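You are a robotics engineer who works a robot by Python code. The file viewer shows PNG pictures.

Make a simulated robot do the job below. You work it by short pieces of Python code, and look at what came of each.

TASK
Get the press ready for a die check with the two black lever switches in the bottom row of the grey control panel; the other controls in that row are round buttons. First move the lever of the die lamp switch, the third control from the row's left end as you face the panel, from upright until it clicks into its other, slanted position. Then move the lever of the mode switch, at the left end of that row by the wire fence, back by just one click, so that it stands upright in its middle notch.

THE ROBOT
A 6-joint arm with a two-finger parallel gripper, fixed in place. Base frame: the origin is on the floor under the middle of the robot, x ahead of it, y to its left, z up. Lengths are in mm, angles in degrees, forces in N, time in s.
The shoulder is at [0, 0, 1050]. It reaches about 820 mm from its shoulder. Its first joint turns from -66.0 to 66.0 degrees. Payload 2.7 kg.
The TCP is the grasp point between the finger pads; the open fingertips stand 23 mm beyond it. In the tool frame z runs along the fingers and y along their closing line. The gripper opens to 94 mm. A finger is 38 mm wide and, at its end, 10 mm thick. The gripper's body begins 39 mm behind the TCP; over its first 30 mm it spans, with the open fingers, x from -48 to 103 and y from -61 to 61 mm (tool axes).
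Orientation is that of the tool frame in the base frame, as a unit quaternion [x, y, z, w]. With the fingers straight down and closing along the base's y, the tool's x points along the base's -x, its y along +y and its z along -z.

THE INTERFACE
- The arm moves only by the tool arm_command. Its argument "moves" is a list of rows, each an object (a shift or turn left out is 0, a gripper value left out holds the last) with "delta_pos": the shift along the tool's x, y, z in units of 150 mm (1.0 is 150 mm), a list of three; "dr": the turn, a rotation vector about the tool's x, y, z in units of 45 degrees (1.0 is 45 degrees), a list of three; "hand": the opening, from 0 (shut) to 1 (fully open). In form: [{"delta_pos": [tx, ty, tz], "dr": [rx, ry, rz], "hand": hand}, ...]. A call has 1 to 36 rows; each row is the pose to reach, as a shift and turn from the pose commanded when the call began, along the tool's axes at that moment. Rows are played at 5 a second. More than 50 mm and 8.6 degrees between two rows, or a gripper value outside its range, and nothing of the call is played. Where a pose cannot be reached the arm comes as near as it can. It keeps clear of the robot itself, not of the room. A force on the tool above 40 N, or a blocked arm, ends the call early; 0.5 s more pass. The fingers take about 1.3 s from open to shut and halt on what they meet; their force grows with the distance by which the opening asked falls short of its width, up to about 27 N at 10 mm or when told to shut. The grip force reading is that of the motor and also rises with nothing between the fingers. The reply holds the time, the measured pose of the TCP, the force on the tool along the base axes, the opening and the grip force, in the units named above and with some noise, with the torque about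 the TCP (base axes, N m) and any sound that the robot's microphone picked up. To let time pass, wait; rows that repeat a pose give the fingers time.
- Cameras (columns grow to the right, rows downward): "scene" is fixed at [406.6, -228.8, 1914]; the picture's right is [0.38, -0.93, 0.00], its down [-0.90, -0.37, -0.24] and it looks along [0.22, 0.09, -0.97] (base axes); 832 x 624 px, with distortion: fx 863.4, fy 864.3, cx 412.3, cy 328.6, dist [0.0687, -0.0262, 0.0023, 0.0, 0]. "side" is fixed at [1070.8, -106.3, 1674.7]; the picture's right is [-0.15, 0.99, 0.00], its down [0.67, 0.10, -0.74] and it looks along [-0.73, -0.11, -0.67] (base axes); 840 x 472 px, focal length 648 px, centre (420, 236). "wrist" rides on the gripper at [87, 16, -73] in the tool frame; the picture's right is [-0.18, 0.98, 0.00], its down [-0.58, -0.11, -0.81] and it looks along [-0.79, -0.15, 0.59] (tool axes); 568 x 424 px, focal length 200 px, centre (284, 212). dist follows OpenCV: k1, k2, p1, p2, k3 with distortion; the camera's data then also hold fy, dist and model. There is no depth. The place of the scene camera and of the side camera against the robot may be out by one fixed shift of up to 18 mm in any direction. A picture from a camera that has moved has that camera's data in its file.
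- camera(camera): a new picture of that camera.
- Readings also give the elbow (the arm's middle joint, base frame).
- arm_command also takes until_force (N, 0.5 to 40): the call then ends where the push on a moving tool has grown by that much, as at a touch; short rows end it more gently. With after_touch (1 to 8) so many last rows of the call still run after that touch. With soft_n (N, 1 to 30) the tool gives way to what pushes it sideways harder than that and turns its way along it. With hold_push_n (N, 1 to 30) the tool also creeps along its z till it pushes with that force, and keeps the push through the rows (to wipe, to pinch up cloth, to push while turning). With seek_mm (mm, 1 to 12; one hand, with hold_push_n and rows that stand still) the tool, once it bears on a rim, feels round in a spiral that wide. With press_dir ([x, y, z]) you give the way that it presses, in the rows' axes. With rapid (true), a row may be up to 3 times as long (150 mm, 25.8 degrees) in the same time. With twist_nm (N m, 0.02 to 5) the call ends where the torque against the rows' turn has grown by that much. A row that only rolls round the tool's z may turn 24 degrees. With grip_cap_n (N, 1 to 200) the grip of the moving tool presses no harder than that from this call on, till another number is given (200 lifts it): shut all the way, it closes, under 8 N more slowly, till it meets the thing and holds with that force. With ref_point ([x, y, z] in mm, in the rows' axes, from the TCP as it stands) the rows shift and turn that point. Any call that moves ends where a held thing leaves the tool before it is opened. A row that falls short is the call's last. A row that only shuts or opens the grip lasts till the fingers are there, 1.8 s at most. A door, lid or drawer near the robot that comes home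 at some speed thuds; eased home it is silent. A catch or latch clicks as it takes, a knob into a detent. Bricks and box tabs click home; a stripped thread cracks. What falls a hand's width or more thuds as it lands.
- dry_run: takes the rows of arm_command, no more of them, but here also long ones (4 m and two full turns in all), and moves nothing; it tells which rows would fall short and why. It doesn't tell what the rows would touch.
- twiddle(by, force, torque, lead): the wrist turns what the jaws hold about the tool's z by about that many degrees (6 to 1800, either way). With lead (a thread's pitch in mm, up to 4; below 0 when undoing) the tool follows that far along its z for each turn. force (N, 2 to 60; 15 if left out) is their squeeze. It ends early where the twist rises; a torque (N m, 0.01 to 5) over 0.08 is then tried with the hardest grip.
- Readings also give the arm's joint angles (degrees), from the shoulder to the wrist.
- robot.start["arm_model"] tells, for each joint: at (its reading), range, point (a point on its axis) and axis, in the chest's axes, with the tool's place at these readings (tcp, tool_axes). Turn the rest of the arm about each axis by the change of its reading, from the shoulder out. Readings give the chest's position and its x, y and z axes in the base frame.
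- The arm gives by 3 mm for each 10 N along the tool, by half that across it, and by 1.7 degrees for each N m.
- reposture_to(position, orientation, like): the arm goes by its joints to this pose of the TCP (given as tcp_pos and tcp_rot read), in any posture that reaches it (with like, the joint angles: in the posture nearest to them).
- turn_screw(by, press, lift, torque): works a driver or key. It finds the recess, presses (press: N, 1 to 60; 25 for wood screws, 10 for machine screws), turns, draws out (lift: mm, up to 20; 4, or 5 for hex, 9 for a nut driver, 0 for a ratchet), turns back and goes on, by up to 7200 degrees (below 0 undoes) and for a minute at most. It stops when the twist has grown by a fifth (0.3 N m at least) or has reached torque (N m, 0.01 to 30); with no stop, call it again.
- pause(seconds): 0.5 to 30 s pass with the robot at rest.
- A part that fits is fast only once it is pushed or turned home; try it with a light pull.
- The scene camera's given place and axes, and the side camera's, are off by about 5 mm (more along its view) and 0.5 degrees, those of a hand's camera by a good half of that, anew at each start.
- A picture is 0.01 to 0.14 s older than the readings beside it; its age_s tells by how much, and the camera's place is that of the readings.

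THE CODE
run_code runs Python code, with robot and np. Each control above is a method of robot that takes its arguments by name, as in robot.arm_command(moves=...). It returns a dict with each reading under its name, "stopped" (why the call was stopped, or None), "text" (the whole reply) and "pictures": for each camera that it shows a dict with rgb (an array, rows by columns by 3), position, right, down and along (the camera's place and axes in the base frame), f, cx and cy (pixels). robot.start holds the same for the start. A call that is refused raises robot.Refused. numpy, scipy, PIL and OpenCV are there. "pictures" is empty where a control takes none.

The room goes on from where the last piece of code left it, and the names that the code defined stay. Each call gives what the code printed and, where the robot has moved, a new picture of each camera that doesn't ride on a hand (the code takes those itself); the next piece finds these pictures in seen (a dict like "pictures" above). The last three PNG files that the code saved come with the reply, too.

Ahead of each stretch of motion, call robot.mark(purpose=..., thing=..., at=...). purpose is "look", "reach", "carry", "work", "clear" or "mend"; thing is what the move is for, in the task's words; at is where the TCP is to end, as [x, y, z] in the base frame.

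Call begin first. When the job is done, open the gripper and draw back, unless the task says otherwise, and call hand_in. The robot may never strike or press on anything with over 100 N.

Request:
begin()

```text
The code runs in /workdir/runs/start0.
time_s: 0.0
tcp_pos: [336.1, -125.6, 1297.0]
tcp_rot: [0.0, 1.0, 0.0, 0.0]
wrist_force: [0.9, -0.2, -0.8]
moment: [0.0, -0.01, -0.01]
grip_width: 94.1
finger_force: 0.0
joint angles: [12.8, 4.0, 0.0, 72.5, 0.0, 103.5, -12.8]
elbow: [50.1, -8.6, 1365.8]
chest position: [-0.5, 0.3, 1049.8]
chest axes: [[1.0, 0.0, 0.0], [0.0, 1.0, 0.0], [0.0, 0.0, 1.0]]
at 0 s; pictures: scene, side
```

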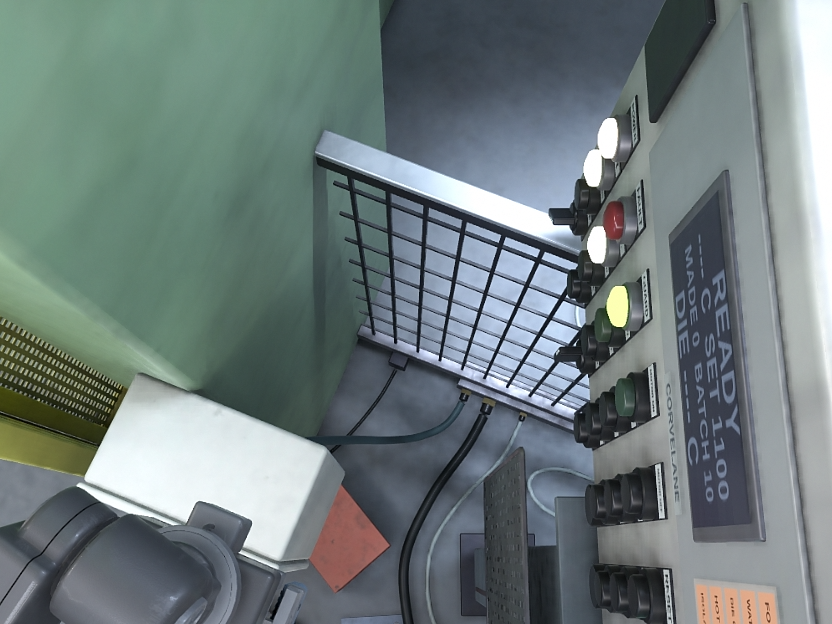

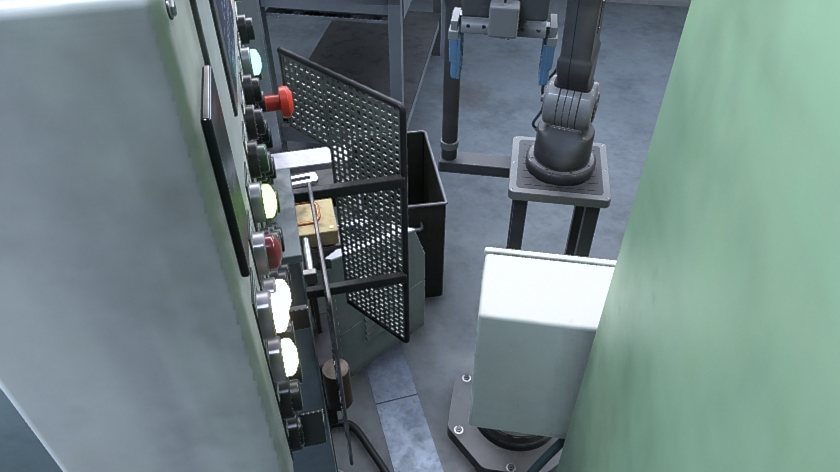

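```python
from PIL import Image
import cv2, json
print(robot.start.keys())
print(robot.start['arm_model'])
for k,v in robot.start['pictures'].items():
    print(k,{a:b for a,b in v.items() if a!='rgb'})
w=robot.camera(camera='wrist')
print(w['text'])
for k,v in w['pictures'].items():
    print(k,{a:b for a,b in v.items() if a!='rgb'})
P0=robot.start['pictures']
def crop(p,box,s,name):
    im=Image.fromarray(p['rgb']).crop(box)
    im=im.resize((im.width*s,im.height*s),Image.BICUBIC); im.save(name)
crop(P0['scene'],(520,80,720,460),3,'a.png')
crop(P0['side'],(200,0,400,472),3,'b.png')
crop(w['pictures']['wrist'],(0,0,568,424),2,'c.png')
```

```text
dict_keys(['stopped', 'text', 'time_s', 'tcp_pos', 'tcp_rot', 'wrist_force', 'moment', 'grip_width', 'finger_force', 'joint angles', 'elbow', 'chest position', 'chest axes', 'pictures', 'arm_model'])
{'at': [12.84, 4.01, 0.0, 72.53, 0.0, 103.46, -12.83], 'range': [[-64.0, 64.0], [-84.0, 118.0], [0.0, 0.0], [2.0, 147.0], [-164.0, 164.0], [-115.0, 115.0], [-172.0, 172.0]], 'point': [[0.0, 0.0, -117.0], [0.0, 0.0, 0.0], [6.5, -1.5, 95.8], [49.3, -11.2, 317.2], [140.0, -31.9, 368.5], [335.5, -126.3, 419.2], [335.5, -126.3, 354.2]], 'axis': [[0.0, 0.0, -1.0], [0.2223, 0.975, 0.0], [0.0, 0.0, 0.0], [0.2223, 0.975, 0.0], [0.9482, -0.2162, 0.2327], [0.2223, 0.975, 0.0], [0.0, 0.0, -1.0]], 'slides': [False, False, False, False, False, False, False], 'tcp': [335.5, -126.3, 247.2], 'tool_axes': [[-1.0, 0.0002, 0.0], [0.0002, 1.0, 0.0], [0.0, 0.0, -1.0]]}
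scene {'position': array([ 406.6, -228.8, 1914. ]), 'right': array([ 0.3785, -0.9256,  0.    ]), 'down': array([-0.8982, -0.3673, -0.2414]), 'along': array([ 0.2235,  0.0914, -0.9704]), 'f': 863.4, 'cx': 412.3, 'cy': 328.6, 'fy': 864.3, 'dist': array([ 0.0687, -0.0262,  0.0023,  0.    ,  0.    ]), 'model': 'radial', 'age_s': 0.058}
wrist {'position': array([ 248.6, -109.5, 1370.9]), 'right': array([ 0.1838,  0.983 , -0.0014]), 'down': array([ 0.581 , -0.1075,  0.8068]), 'along': array([ 0.7929, -0.1492, -0.5908]), 'f': 200.3, 'cx': 284.0, 'cy': 212.0, 'age_s': 0.037}
side {'position': array([1070.8, -106.3, 1674.7]), 'right': array([-0.1548,  0.988 ,  0.    ]), 'down': array([ 0.6664,  0.1044, -0.7382]), 'along': array([-0.7293, -0.1142, -0.6746]), 'f': 648.4, 'cx': 420.0, 'cy': 236.0, 'age_s': 0.049}
taken
wrist {'position': array([ 248.6, -109.5, 1370.9]), 'right': array([ 0.1838,  0.983 , -0.0014]), 'down': array([ 0.581 , -0.1075,  0.8068]), 'along': array([ 0.7929, -0.1492, -0.5908]), 'f': 200.3, 'cx': 284.0, 'cy': 212.0, 'age_s': 0.037}
at 0 s; pictures: a.png, b.png, c.png
```

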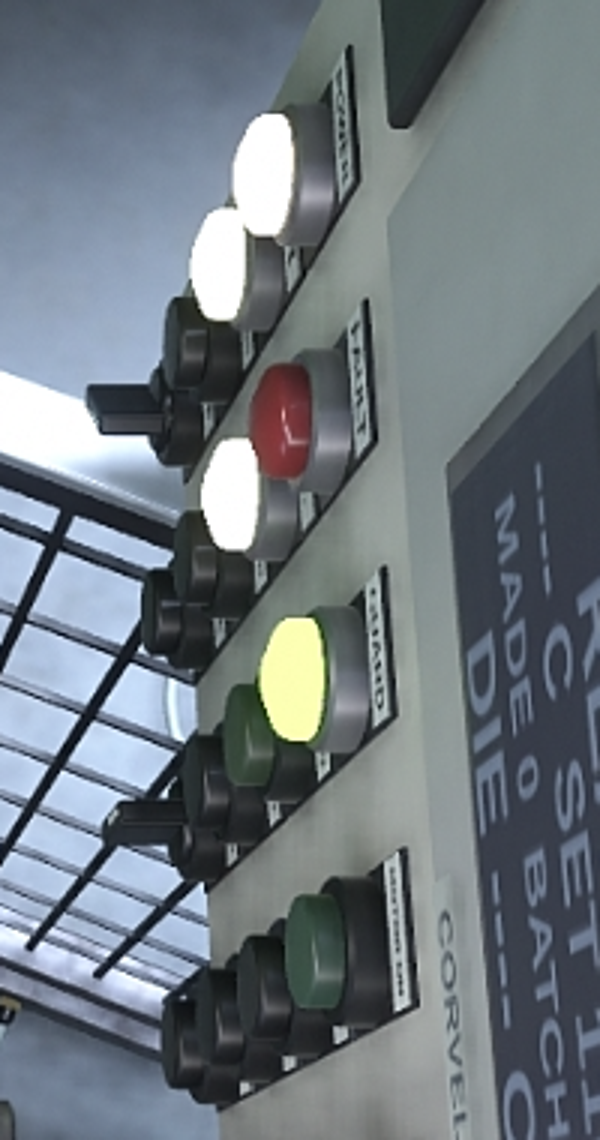

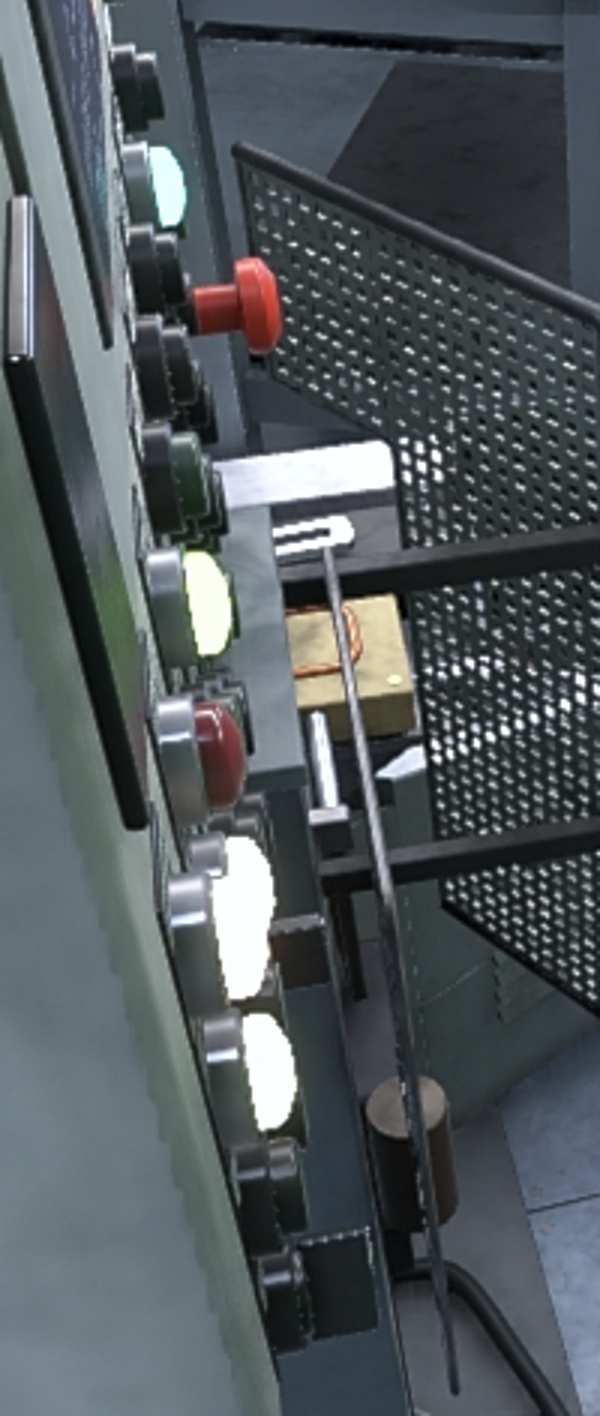

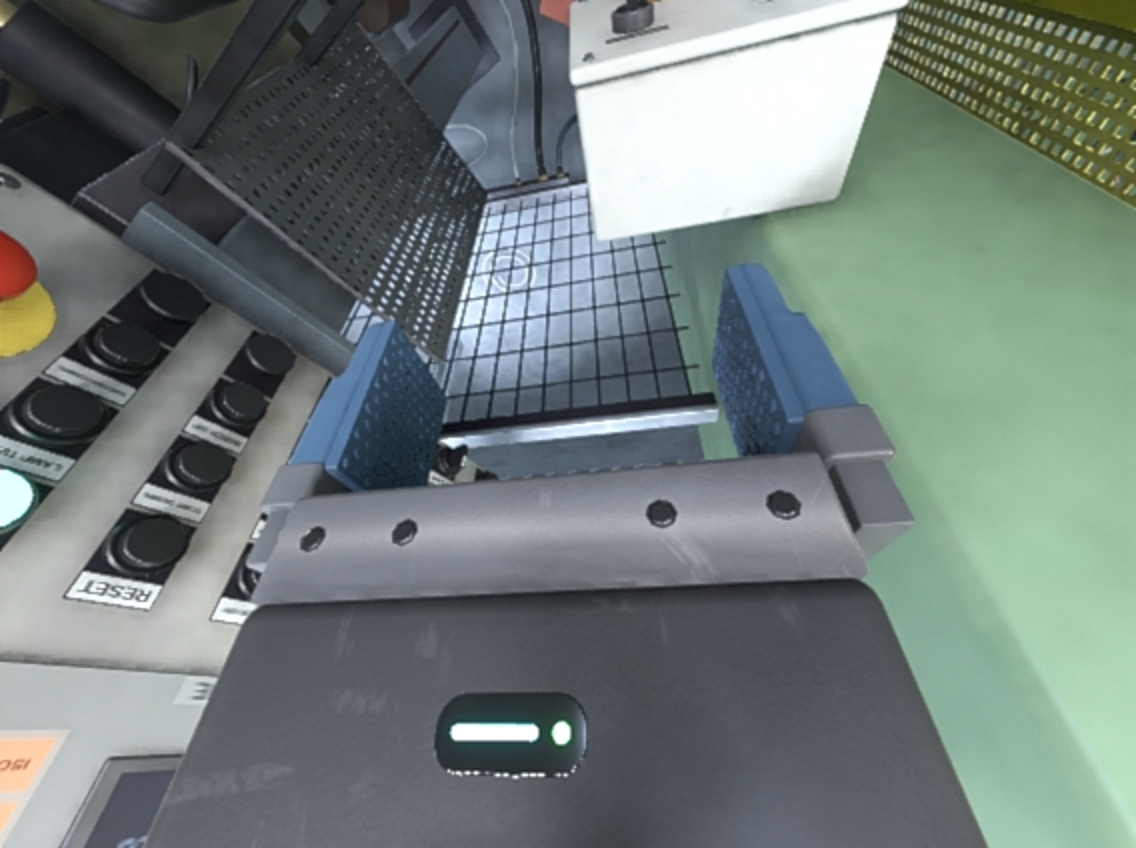

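```python
from scipy.spatial.transform import Rotation as R
np.set_printoptions(precision=2,suppress=True)
def ray(p,uv):
    K=np.array([[p['f'],0,p['cx']],[0,p.get('fy',p['f']),p['cy']],[0,0,1.]])
    d=np.array(p.get('dist',np.zeros(5)),float)
    x,y=cv2.undistortPoints(np.array([[uv]],float),K,d)[0,0]
    v=x*np.array(p['right'])+y*np.array(p['down'])+np.array(p['along'])
    return np.array(p['position'],float),v/np.linalg.norm(v)
def proj(p,X):
    X=np.atleast_2d(X).astype(float)-p['position']
    c=np.stack([X@p['right'],X@p['down'],X@p['along']],1)
    K=np.array([[p['f'],0,p['cx']],[0,p.get('fy',p['f']),p['cy']],[0,0,1.]])
    d=np.array(p.get('dist',np.zeros(5)),float)
    return cv2.projectPoints(c,np.zeros(3),np.zeros(3),K,d)[0][:,0]
def tri(*obs):
    A=np.zeros((3,3));b=np.zeros(3);rs=[ray(p,uv) for p,uv in obs]
    for o,v in rs:
        M=np.eye(3)-np.outer(v,v);A+=M;b+=M@o
    X=np.linalg.solve(A,b)
    return X,[np.linalg.norm(np.cross(X-o,v)) for o,v in rs]
sc,sd=P0['scene'],P0['side']; w0=w['pictures']['wrist']
for n,a,b in [('guard',(617.7,306.7),(269.5,201)),('fault',(613,220),(273,252)),('power',(608,138),(281,312)),('lamp2',(593,168),(290,357)),('motor',(624,397),(264,158)),('modetip',(550,215),(324,427)),('dietip',(556,354),(309,316))]:
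    print(n,*tri((sc,a),(sd,b)))
def crop(p,box,s,name,gain=1.0,gamma=1.0):
    a=p['rgb'].astype(float)/255
    a=np.clip((a*gain)**gamma,0,1)
    im=Image.fromarray((a*255).astype(np.uint8)).crop(box)
    im=im.resize((im.width*s,im.height*s),Image.BICUBIC); im.save(name)
crop(sc,(535,180,615,260),10,'a.png',gamma=0.6)
crop(sc,(540,315,620,395),10,'b.png',gamma=0.6)
crop(sd,(260,280,350,470),7,'c.png',gamma=0.6)
```

```text
guard [ 626.78 -312.   1288.42] [np.float64(6.429543206385045), np.float64(6.429543206385017)]
fault [ 691.43 -286.69 1287.42] [np.float64(6.9433462097360374), np.float64(6.943346209736065)]
power [ 754.94 -259.86 1286.56] [np.float64(6.300078734821703), np.float64(6.300078734821659)]
lamp2 [ 755.41 -259.96 1229.58] [np.float64(6.69582482436795), np.float64(6.695824824367984)]
motor [ 563.56 -338.47 1289.81] [np.float64(6.795413633894247), np.float64(6.795413633894212)]
modetip [ 750.1  -242.63 1116.18] [np.float64(7.560117650005982), np.float64(7.56011765000589)]
dietip [ 619.99 -295.13 1119.69] [np.float64(7.160443818110461), np.float64(7.160443818110408)]
at 0 s; pictures: a.png, b.png, c.png
```

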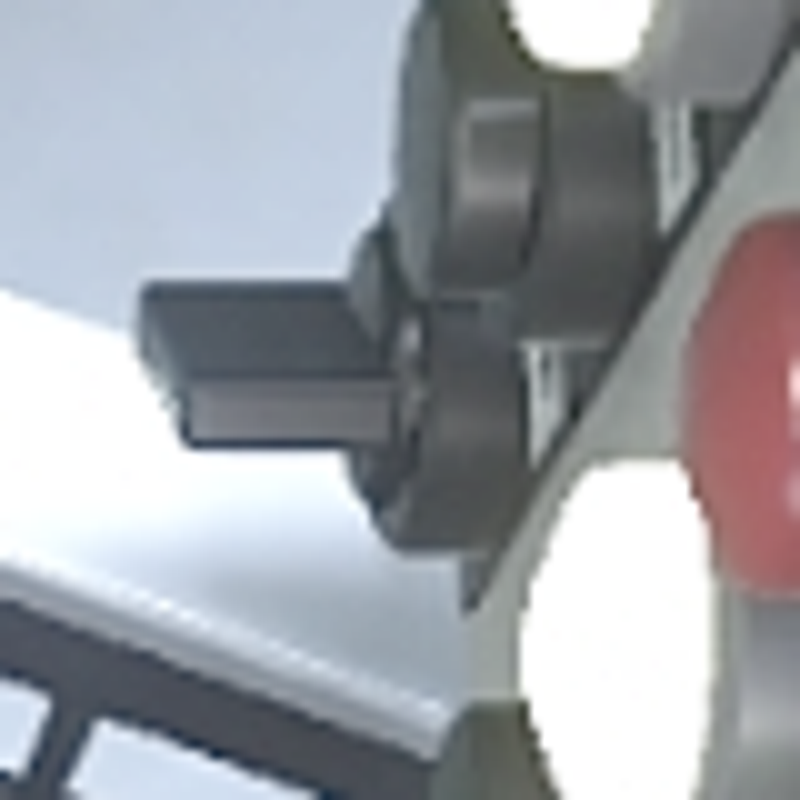

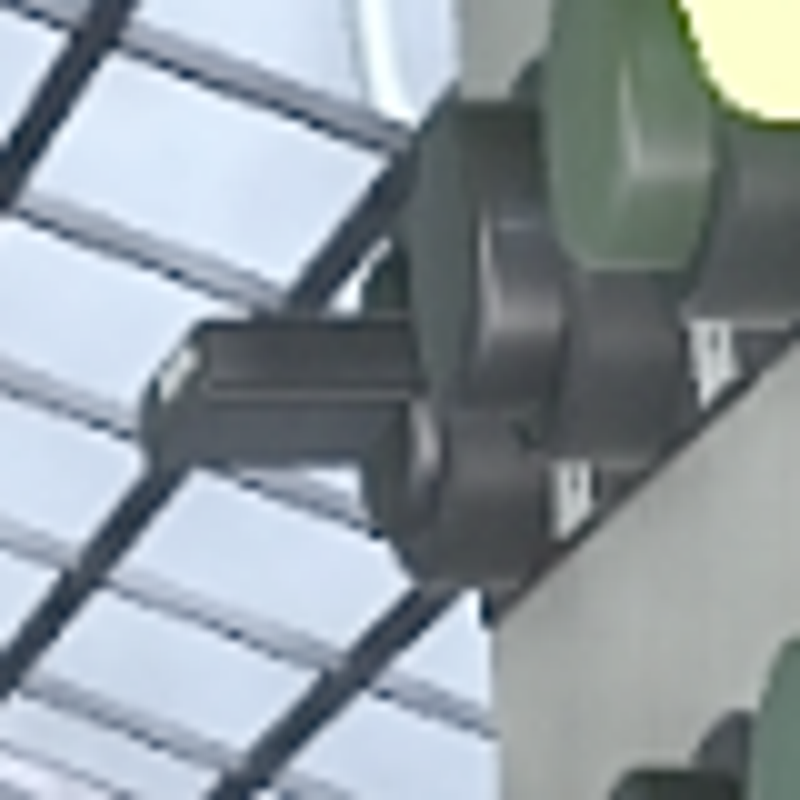

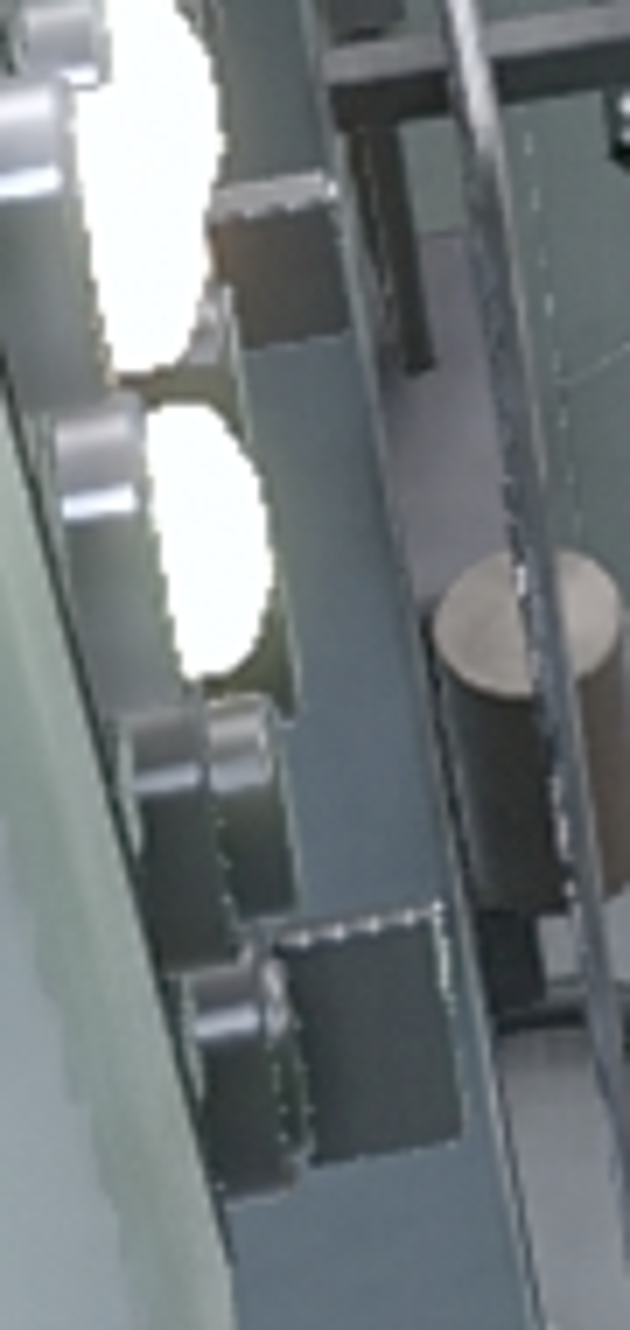

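```python
am=robot.start['arm_model']; CH=np.array(robot.start['chest position'])
def fk(q):
    T=np.eye(4); pts=[]
    for i in range(7):
        a=np.array(am['axis'][i]);p=np.array(am['point'][i])
        pts.append((T@np.r_[p,1])[:3]+CH)
        if np.linalg.norm(a)<.5: continue
        Rm=R.from_rotvec(a/np.linalg.norm(a)*np.radians(q[i]-am['at'][i])).as_matrix()
        M=np.eye(4);M[:3,:3]=Rm;M[:3,3]=p-Rm@p
        T=T@M
    return (T@np.r_[am['tcp'],1])[:3]+CH, T[:3,:3]@np.array(am['tool_axes']).T, np.array(pts)
from scipy.optimize import least_squares
idx=[0,1,3,4,5,6]; lo=np.array(am['range'])[idx,0]; hi=np.array(am['range'])[idx,1]
def ik(p,Rm,q0):
    def f(x):
        q=np.zeros(7);q[idx]=x
        a,b,_=fk(q)
        return np.r_[a-p,200*R.from_matrix(b@Rm.T).as_rotvec()]
    s=least_squares(f,np.clip(np.array(q0)[idx],lo+.01,hi-.01),bounds=(lo,hi))
    q=np.zeros(7);q[idx]=s.x
    return q,np.linalg.norm(s.fun)
n=np.array([-0.3785,0.9256,0]);u=np.array([0.9256,0.3785,0]);up=np.array([0,0,1.])
def Rt(roll,xs=1):
    z=-n;x=up*xs;y=np.cross(z,x)
    return np.stack([x,y,z],1)@R.from_euler('z',roll,degrees=True).as_matrix()
die=np.array([620,-295,1119.]);mode=np.array([750,-242.6,1117.])
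rng=np.random.default_rng(0)
for nm,p in [('die',die),('mode',mode)]:
  for xs in (1,-1):
    sols=[]
    for k in range(20):
        q0=np.zeros(7);q0[idx]=rng.uniform(lo,hi)
        q,e=ik(p+n*10,Rt(0,xs),q0)
        if e<1 and not any(np.abs(q-s).max()<1 for s in sols): sols.append(q)
    for s in sols: print(nm,xs,s, fk(s)[2][3:].round().tolist())
for nme,obs in [('box a',[(sc,(343,472)),(sd,(480,315))]),('box b',[(sc,(295,570)),(sd,(486,250)),(w0,(285,39))]),('box c',[(sc,(137,374)),(sd,(597,330))]),
  ('box a2',[(sc,(343,472)),(w0,(298,119))]),('guard far top',[(sc,(523,448)),(w0,(222,180))]),('fence top',[(sc,(320,150)),(w0,(358,203))]),('estop',[(sd,(287,101)),(w0,(0,133))])]:
    print(nme,*tri(*obs))
crop(sc,(0,0,832,624),2,'a.png',gamma=0.7)
crop(sd,(0,0,840,472),2,'b.png',gamma=0.7)
```

```text
die 1 [  14.88   48.99    0.     75.18 -113.04   60.05  -49.58] [[251.0, -66.0, 1238.0], [348.0, -92.0, 1204.0], [551.0, -127.0, 1119.0], [576.0, -187.0, 1119.0]]
die 1 [ 11.99  50.68   0.    56.24  78.8  -57.44 110.2 ] [[259.0, -55.0, 1231.0], [363.0, -77.0, 1228.0], [551.0, -127.0, 1119.0], [576.0, -187.0, 1119.0]]
die -1 [ 11.99  50.68   0.    56.24  78.8  -57.44 -69.8 ] [[259.0, -55.0, 1231.0], [363.0, -77.0, 1228.0], [551.0, -127.0, 1119.0], [576.0, -187.0, 1119.0]]
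die -1 [  14.88   48.99    0.     75.18 -113.04   60.05  130.42] [[251.0, -66.0, 1238.0], [348.0, -92.0, 1204.0], [551.0, -127.0, 1119.0], [576.0, -187.0, 1119.0]]
box a [ 448.23 -122.51  954.5 ] [np.float64(6.83535470127524), np.float64(6.835354701275229)]
box b [ 337.29 -122.86  980.77] [np.float64(2.9968798471413054), np.float64(5.158487134757627), np.float64(2.2345346296059354)]
box c [464.84  77.79 990.86] [np.float64(34.71062938319276), np.float64(34.710629383192625)]
box a2 [ 448.6  -127.83 1006.6 ] [np.float64(7.095589819465985), np.float64(7.095589819465942)]
guard far top [ 531.39 -297.53 1056.76] [np.float64(3.144065861792633), np.float64(3.1440658617926602)]
fence top [784.27  37.24 969.49] [np.float64(6.441611344941979), np.float64(6.4416113449419425)]
estop [ 307.69 -412.86 1193.89] [np.float64(5.667594000855428), np.float64(5.667594000855637)]
at 0 s; pictures: a.png, b.png
```

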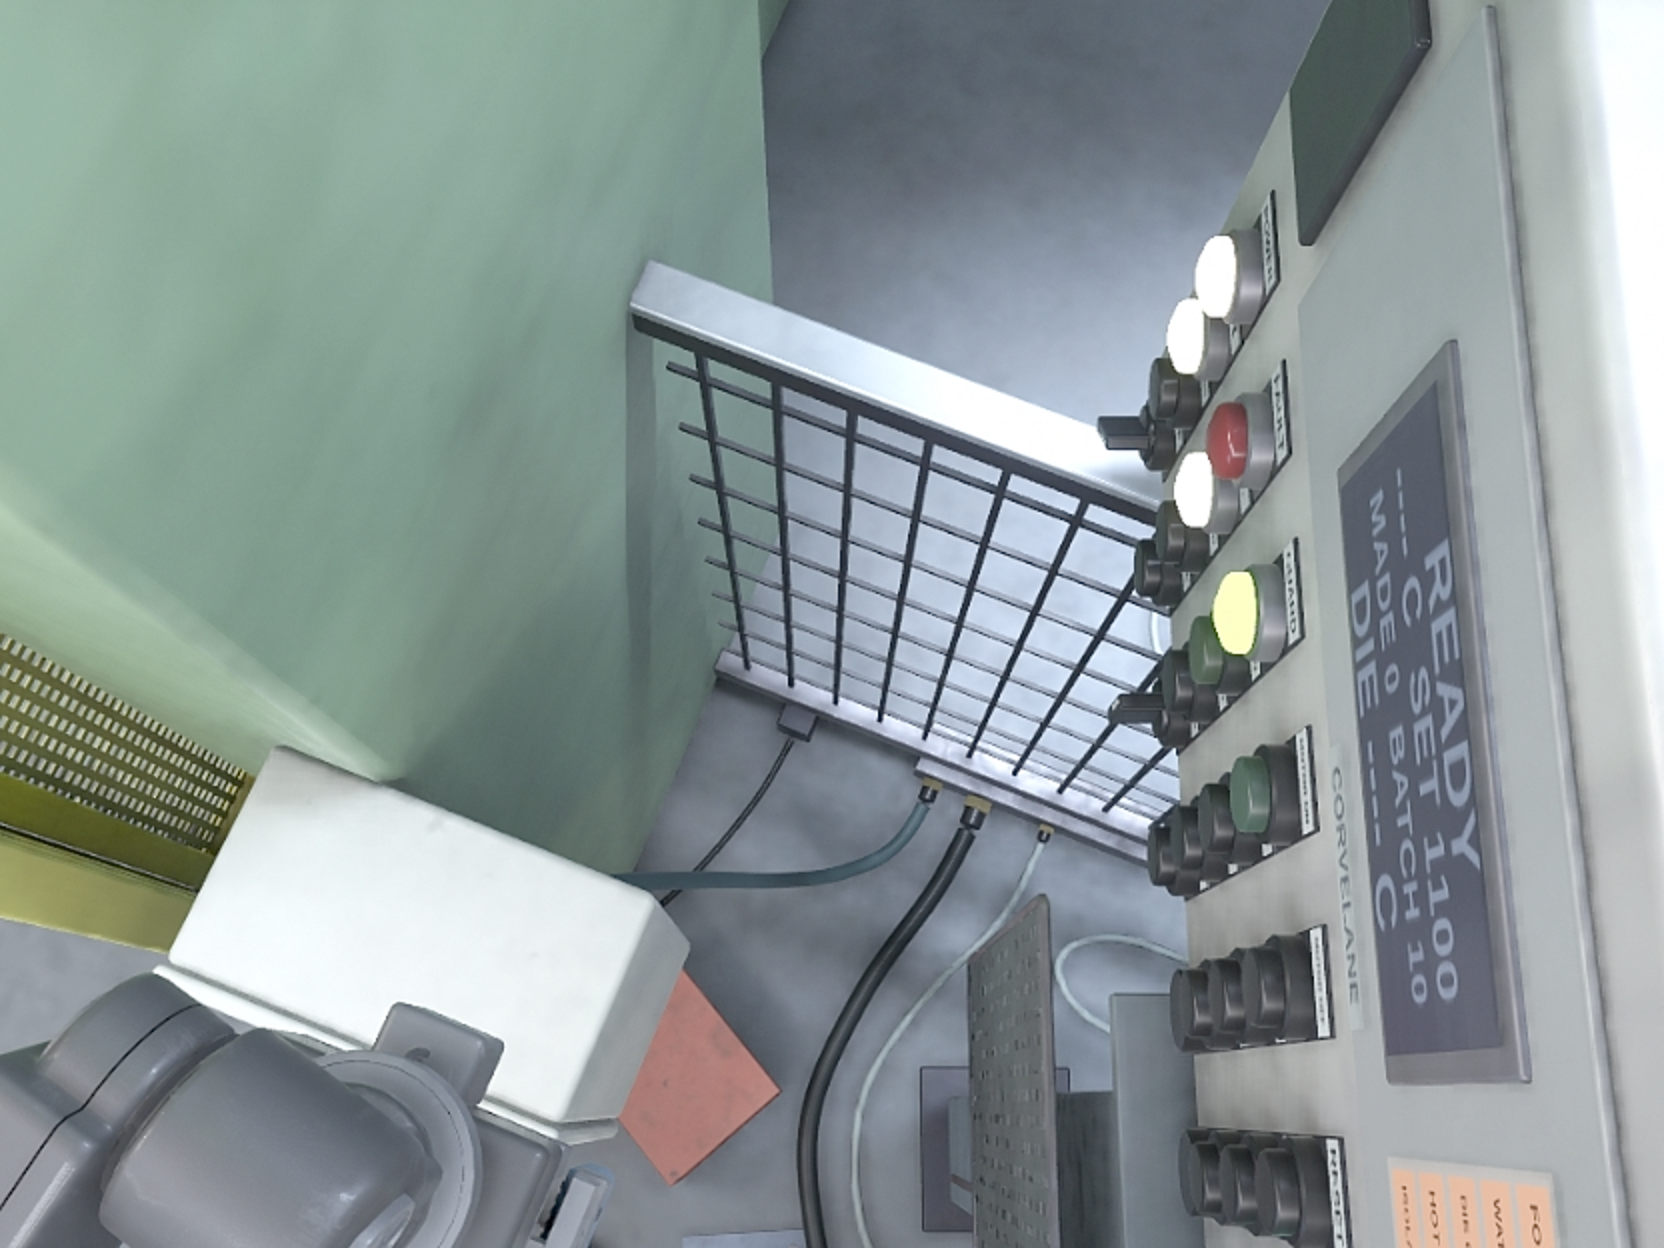

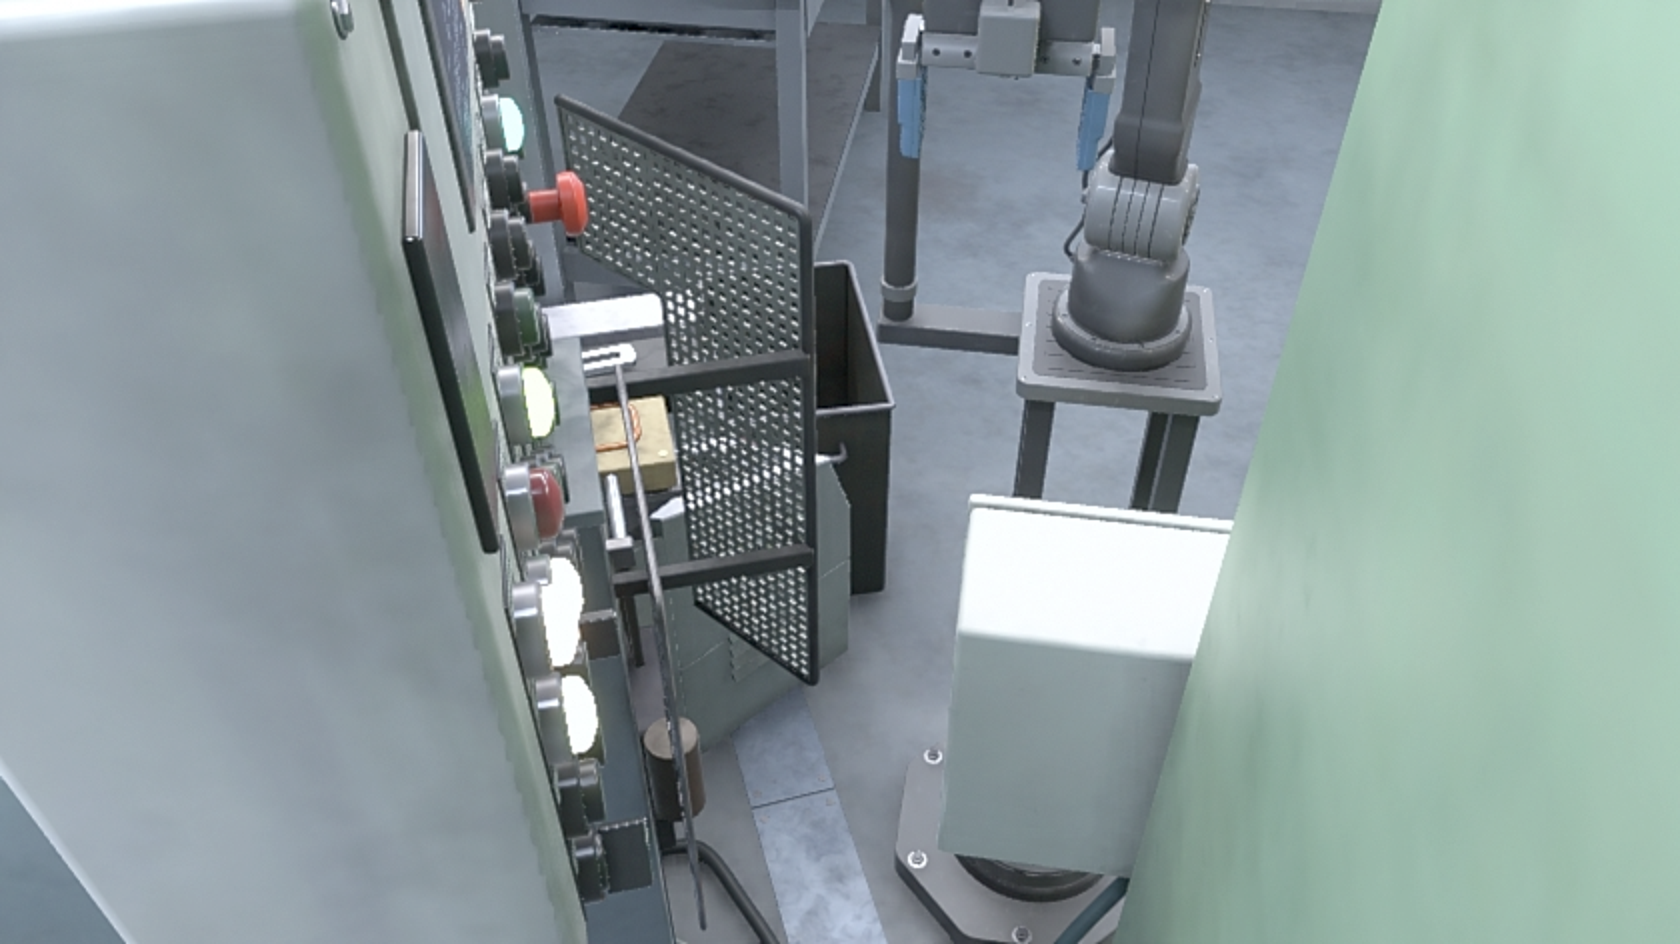

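```python
def onplane(p,uv,P,N):
    o,v=ray(p,uv);N=np.array(N,float);return o+v*((np.array(P)-o)@N)/(v@N)
print('wall floor',onplane(sc,(318.5,434),[0,0,0],up),onplane(sc,(359,337.5),[0,0,0],up),onplane(sc,(386,280),[0,0,0],up))
print('tips in side',proj(sd,[[336.1+19,-125.6-52,1274],[336.1+19,-125.6+52,1274],[336.1,-125.6-52,1274],[336.1,-125.6+52,1274]]))
for uv in [(690,0),(615,262),(560,472)]:
    print('wall edge',onplane(sd,uv,[0,40,0],[0,1,0]),onplane(sd,uv,[0,60,0],[0,1,0]))
print('guard',tri((sc,(521,448)),(sd,(328,300)),(w0,(222,180))))
print('guard near',tri((sd,(310,182)),(w0,(83,70))))
q0=np.array(robot.start['joint angles'])
pre=die+n*75
qp,e=ik(pre,Rt(0),[15,49,0,75,-113,60,-50]);print(qp,e)
body=np.array([[x,y,z] for x in(-48,103) for y in(-61,61) for z in(-39,-100)]+[[x,y,23] for x in(-19,19) for y in(-57,57)])
for s in np.linspace(0,1,11):
    q=q0+(qp-q0)*s;p,Rm,pts=fk(q);B=p+body@Rm.T
    print(round(s,1),p,'wrist',pts[5],'min n',((B-die)@n).min().round(),'min z',B[:,2].min().round(),'max y',B[:,1].max().round())
```

```text
wall floor [546.85  52.74   0.  ] [782.17  55.96   0.  ] [931.67  51.75   0.  ]
tips in side [[452.68  83.23]
 [537.67  89.85]
 [454.47  75.74]
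 [538.01  82.15]]
wall edge [ 485.91   40.   1445.6 ] [ 405.95   60.   1414.28]
wall edge [ 485.08   40.   1124.11] [ 405.01   60.   1048.84]
wall edge [515.82  40.   668.29] [439.95  60.   530.71]
guard (array([ 534.68, -302.09, 1051.6 ]), [np.float64(8.627227920693947), np.float64(7.723785248416207), np.float64(1.2223458533726266)])
guard near (array([ 302.32, -400.23, 1053.06]), [np.float64(0.5948447834295486), np.float64(0.5948447834295628)])
[   9.11   42.61    0.     86.95 -111.21   66.35  -45.94] 7.203633556061984e-13
0.0 [ 334.96 -125.74 1297.22] wrist [ 334.96 -125.74 1469.22] min n 190.0 min z 1274.0 max y -65.0
0.1 [ 351.22 -159.51 1276.99] wrist [ 363.37 -128.71 1445.77] min n 159.0 min z 1243.0 max y -80.0
0.2 [ 367.46 -190.5  1261.06] wrist [ 390.96 -129.31 1420.08] min n 128.0 min z 1217.0 max y -95.0
0.3 [ 385.44 -217.5  1248.75] wrist [ 417.45 -127.61 1391.85] min n 96.0 min z 1197.0 max y -108.0
0.4 [ 406.52 -239.41 1238.73] wrist [ 442.39 -123.71 1360.84] min n 70.0 min z 1182.0 max y -121.0
0.5 [ 431.51 -255.23 1229.2 ] wrist [ 465.25 -117.77 1326.91] min n 48.0 min z 1171.0 max y -131.0
0.6 [ 460.46 -264.19 1218.05] wrist [ 485.41 -110.   1290.07] min n 34.0 min z 1161.0 max y -141.0
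0.7 [ 492.7  -265.75 1203.14] wrist [ 502.21 -100.66 1250.46] min n 27.0 min z 1143.0 max y -148.0
0.8 [ 526.77 -259.68 1182.55] wrist [ 515.02  -90.04 1208.4 ] min n 27.0 min z 1121.0 max y -153.0
0.9 [ 560.58 -246.12 1154.78] wrist [ 523.27  -78.49 1164.38] min n 35.0 min z 1097.0 max y -132.0
1.0 [ 591.61 -225.58 1119.  ] wrist [ 526.51  -66.38 1119.  ] min n 52.0 min z 1071.0 max y -110.0
at 0 s; pictures: none, as the robot has not moved
```

```python
cmd_p=np.array(robot.start['tcp_pos'],float); cmd_R=R.from_quat(robot.start['tcp_rot']).as_matrix()
def rows_for(poses):
    rows=[]
    for ps in poses:
        p,Rm=ps[0],ps[1]
        r={'delta_pos':(cmd_R.T@(p-cmd_p)/150).tolist(),'dr':(R.from_matrix(cmd_R.T@Rm).as_rotvec(degrees=True)/45).tolist()}
        if len(ps)>2 and ps[2] is not None: r['hand']=float(ps[2])
        rows.append(r)
    return rows
N=26; poses=[]; q=q0.copy()
for k in range(1,N+1):
    t=k/N; s=0.5*t+0.5*(3*t*t-2*t**3)
    pj,Rm,_=fk(q0+(qp-q0)*s)
    pl=cmd_p+(pre-cmd_p)*s
    p=0.55*pj+0.45*pl
    poses.append((p,Rm,1-(1-0.36)*s))
    q,e=ik(p,Rm,q);B=p+body@Rm.T
    if k%3==2: print(k,q,round(e,2),fk(q)[2][5],((B-die)@n).min().round())
print(max(np.degrees(R.from_matrix(a[1].T@b[1]).magnitude()) for a,b in zip(poses,poses[1:])))
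print(robot.dry_run(moves=rows_for(poses))['text'])
```

```text
2 [ 11.76   5.95   0.    72.88  -5.21 101.99 -13.5 ] 0.0 [ 350.79 -122.23 1459.15] 179.0
5 [  9.93   9.95   0.    73.96 -15.99  99.03 -15.4 ] 0.0 [ 382.37 -114.12 1435.48] 158.0
8 [  8.18  15.07   0.    75.53 -29.38  95.43 -18.49] 0.0 [ 420.07 -102.88 1400.2 ] 126.0
11 [  6.9   20.82   0.    77.6  -44.34  91.21 -22.76] 0.0 [ 457.77  -90.1  1353.46] 94.0
14 [  6.31  26.66   0.    80.05 -59.99  86.33 -27.85] 0.0 [ 489.34  -78.23 1298.45] 69.0
17 [  6.44  32.05   0.    82.55 -75.48  80.94 -33.24] 0.0 [ 510.91  -69.61 1241.28] 53.0
20 [  7.16  36.63   0.    84.69 -89.93  75.42 -38.37] 0.0 [ 522.27  -65.36 1188.98] 46.0
23 [   8.17   40.2     0.     86.17 -102.26   70.33  -42.77] 0.0 [ 526.24  -64.9  1147.15] 47.0
26 [   9.11   42.61    0.     86.95 -111.21   66.35  -45.94] 0.0 [ 526.51  -66.38 1119.  ] 52.0
6.860783685696784
every row is in reach
at 0 s; pictures: scene, side
```

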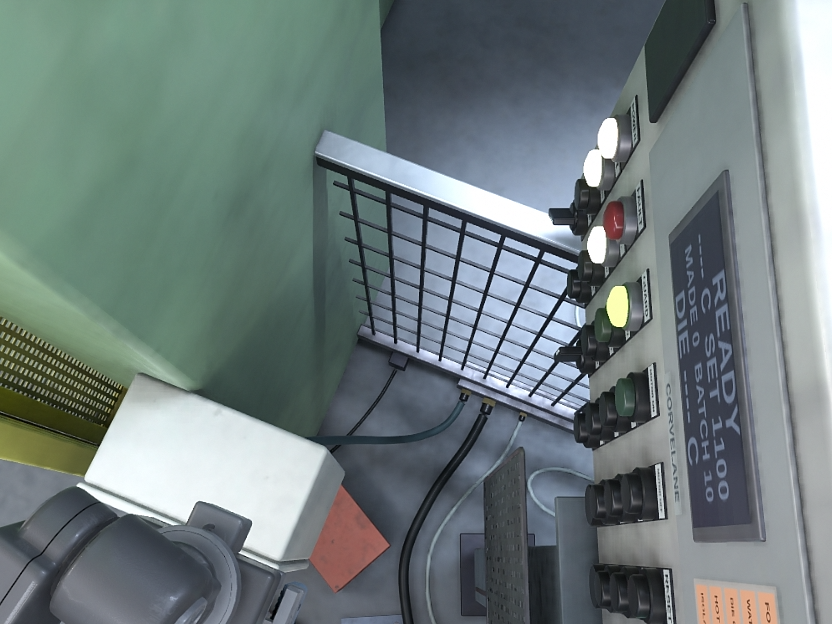

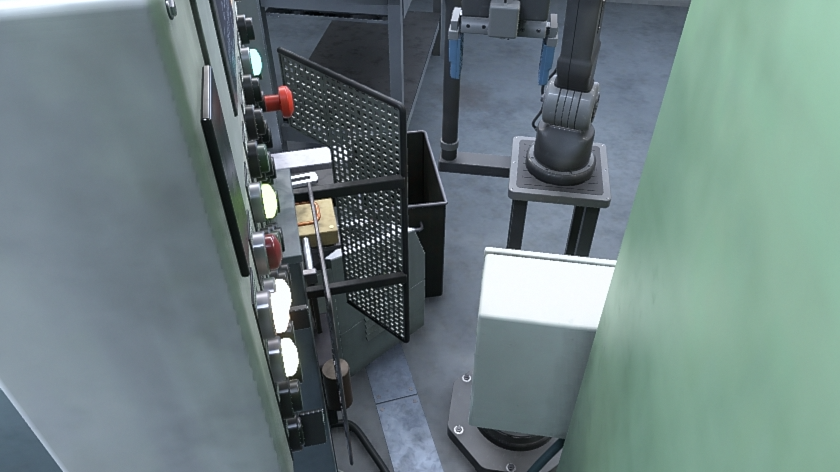

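```python
def go(poses,**kw):
    global cmd_p,cmd_R
    r=robot.arm_command(moves=rows_for(poses),**kw)
    if r['stopped'] is None:
        cmd_p,cmd_R=np.array(poses[-1][0],float),poses[-1][1]
    else:
        cmd_p,cmd_R=np.array(r['tcp_pos'],float),R.from_quat(r['tcp_rot']).as_matrix()
    print(r['text'])
    print('err',np.array(r['tcp_pos'])-poses[-1][0],(R.from_quat(r['tcp_rot'])*R.from_matrix(poses[-1][1]).inv()).as_rotvec(degrees=True))
    return r
robot.mark(purpose='reach',thing='lever of the die lamp switch',at=pre.tolist())
r1=go(poses)
w1=robot.camera(camera='wrist')['pictures']['wrist']
crop(w1,(0,0,568,424),3,'a.png',gamma=0.8)
```

```text
time_s: 5.7
tcp_pos: [591.6, -226.3, 1119.5]
tcp_rot: [0.586, -0.395, 0.586, 0.396]
wrist_force: [0.5, -0.4, -0.3]
moment: [-0.04, 0.01, -0.01]
grip_width: 35.2
finger_force: 0.1
joint angles: [9.1, 42.7, 0.0, 87.0, -111.2, 66.6, -46.0]
elbow: [234.0, -36.1, 1268.9]
joints allow a turn about the tool's z of: [210.0, -120.0]
chest position: [-0.5, 0.3, 1049.8]
chest axes: [[1.0, 0.0, 0.0], [0.0, 1.0, 0.0], [0.0, 0.0, 1.0]]
err [-0.01 -0.72  0.5 ] [-0.07  0.05 -0.27]
at 6 s; pictures: scene, side, a.png
```

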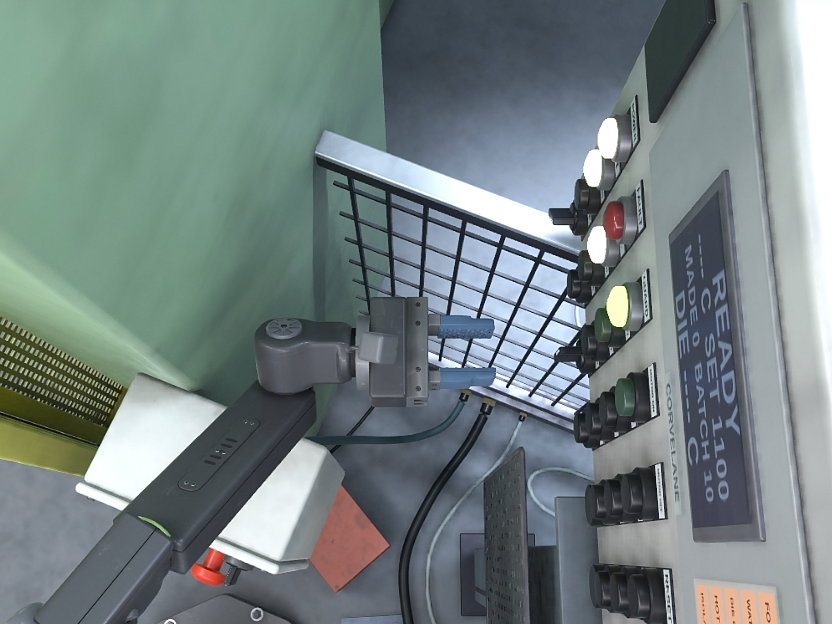

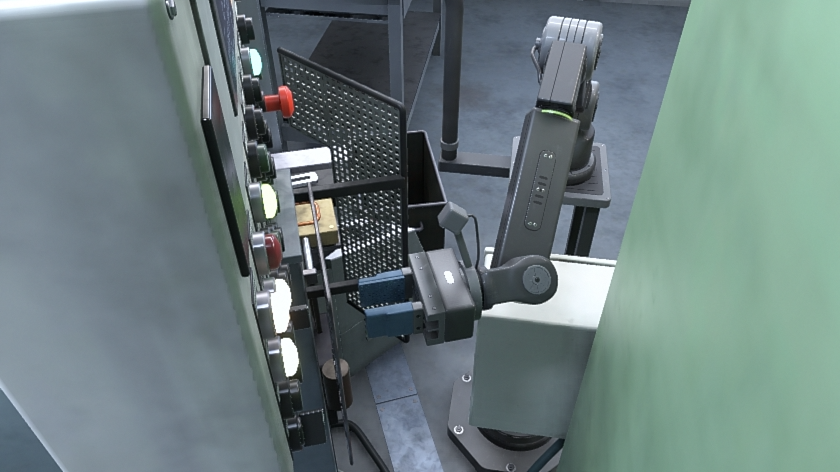

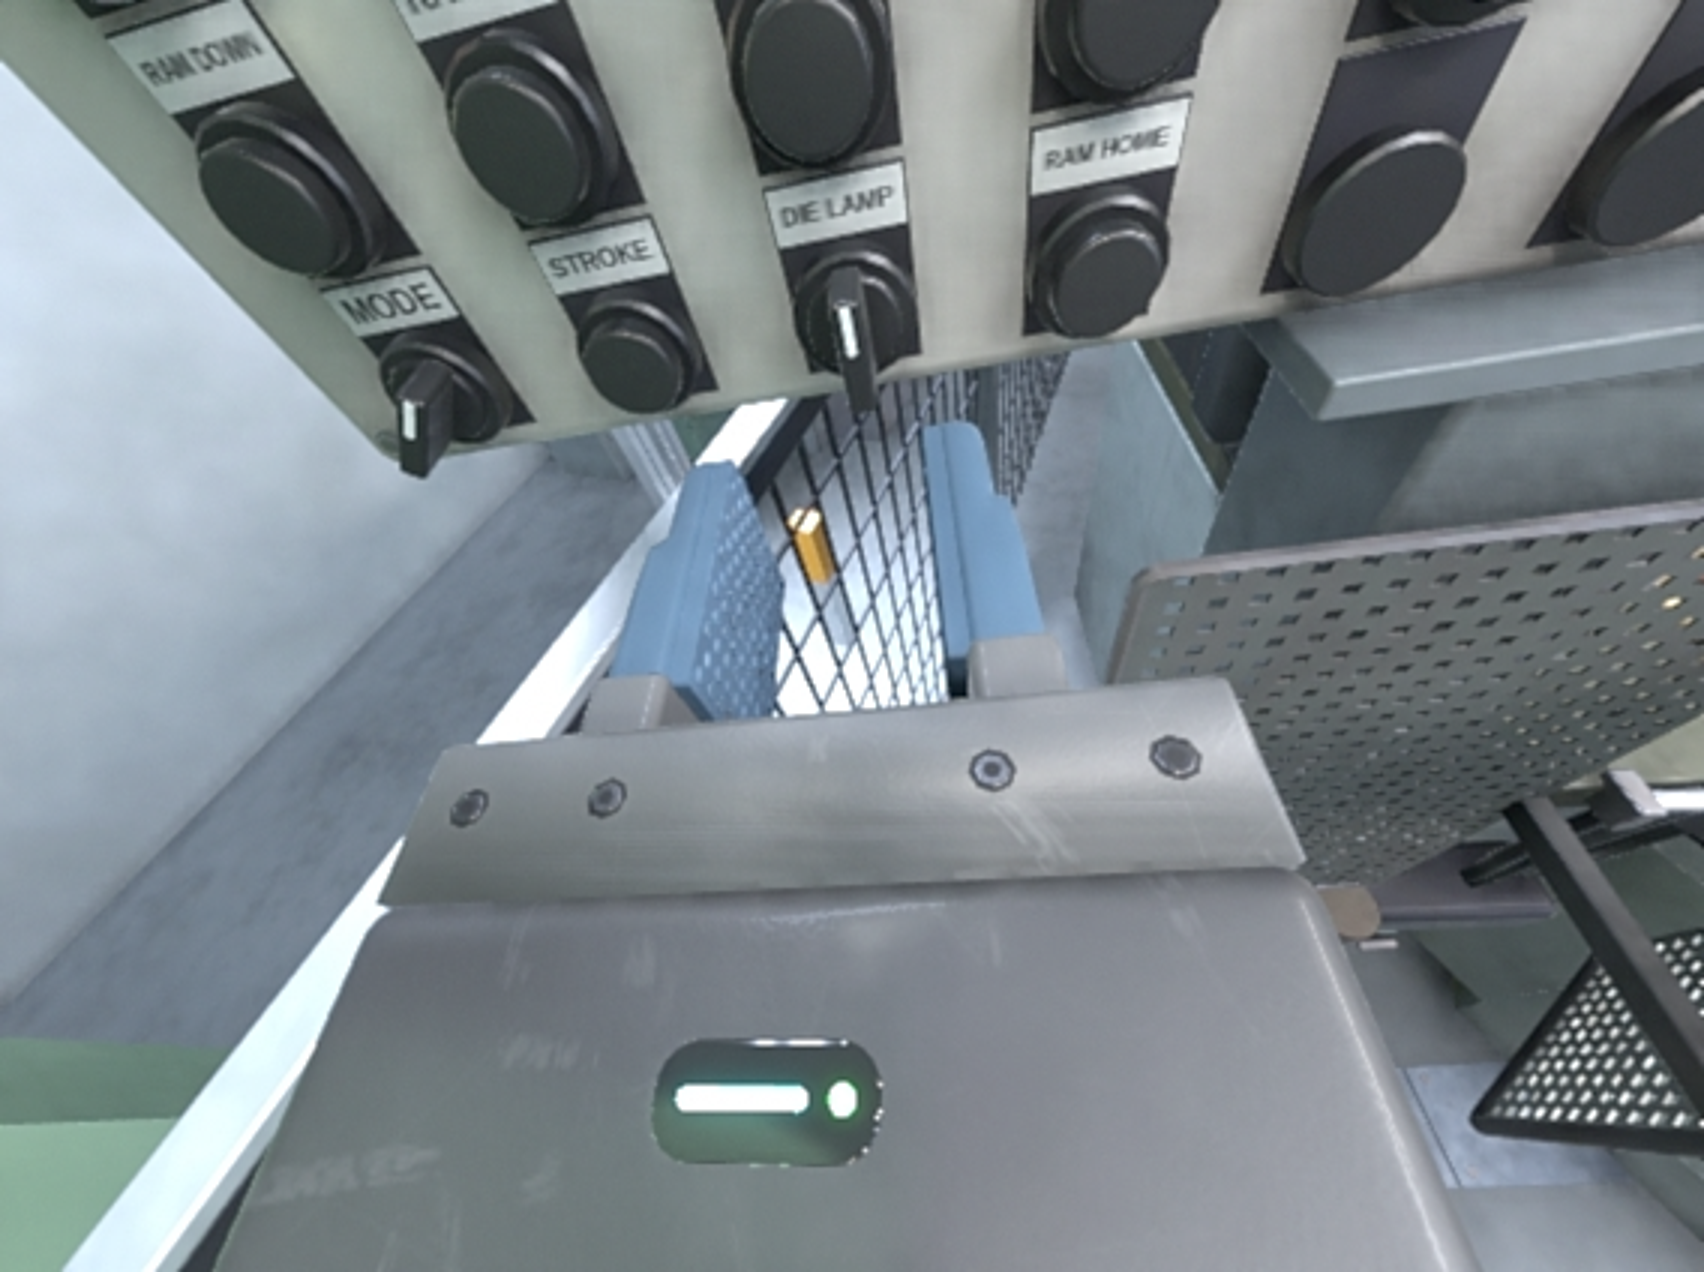

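```python
from PIL import ImageDraw
def avg(cam,k=6):
    ps=[robot.camera(camera=cam)['pictures'][cam] for _ in range(k)]
    p=dict(ps[-1]);p['rgb']=np.mean([x['rgb'] for x in ps],0)
    for key in('position','right','down','along'): p[key]=np.mean([x[key] for x in ps],0)
    return p
def cropm(p,box,s,name,pts=None,gamma=0.7):
    a=np.clip((p['rgb'].astype(float)/255)**gamma,0,1)
    im=Image.fromarray((a*255).astype(np.uint8)).crop(box)
    im=im.resize((im.width*s,im.height*s),Image.BICUBIC);d=ImageDraw.Draw(im)
    if pts is not None:
        for x,y in proj(p,pts):
            X,Y=(x-box[0])*s,(y-box[1])*s
            d.ellipse([X-3,Y-3,X+3,Y+3],fill='red')
    if name: im.save(name)
    return im
sc1,sd1,w1=avg('scene'),avg('side'),avg('wrist')
p1=np.array(r1['tcp_pos']);R1=R.from_quat(r1['tcp_rot']).as_matrix();g=r1['grip_width']/2
F=p1+np.array([[x,y,z] for x in(-19,19) for y in(-g-10,-g,g,g+10) for z in (23,)])@R1.T
cropm(sc1,(420,300,600,400),8,'a.png',np.vstack([F,die]))
cropm(sd1,(280,255,440,350),9,'b.png',np.vstack([F,die]))
cropm(w1,(190,50,370,250),6,'c.png',np.vstack([F,die]))
```

```text
at 6 s; pictures: a.png, b.png, c.png
```

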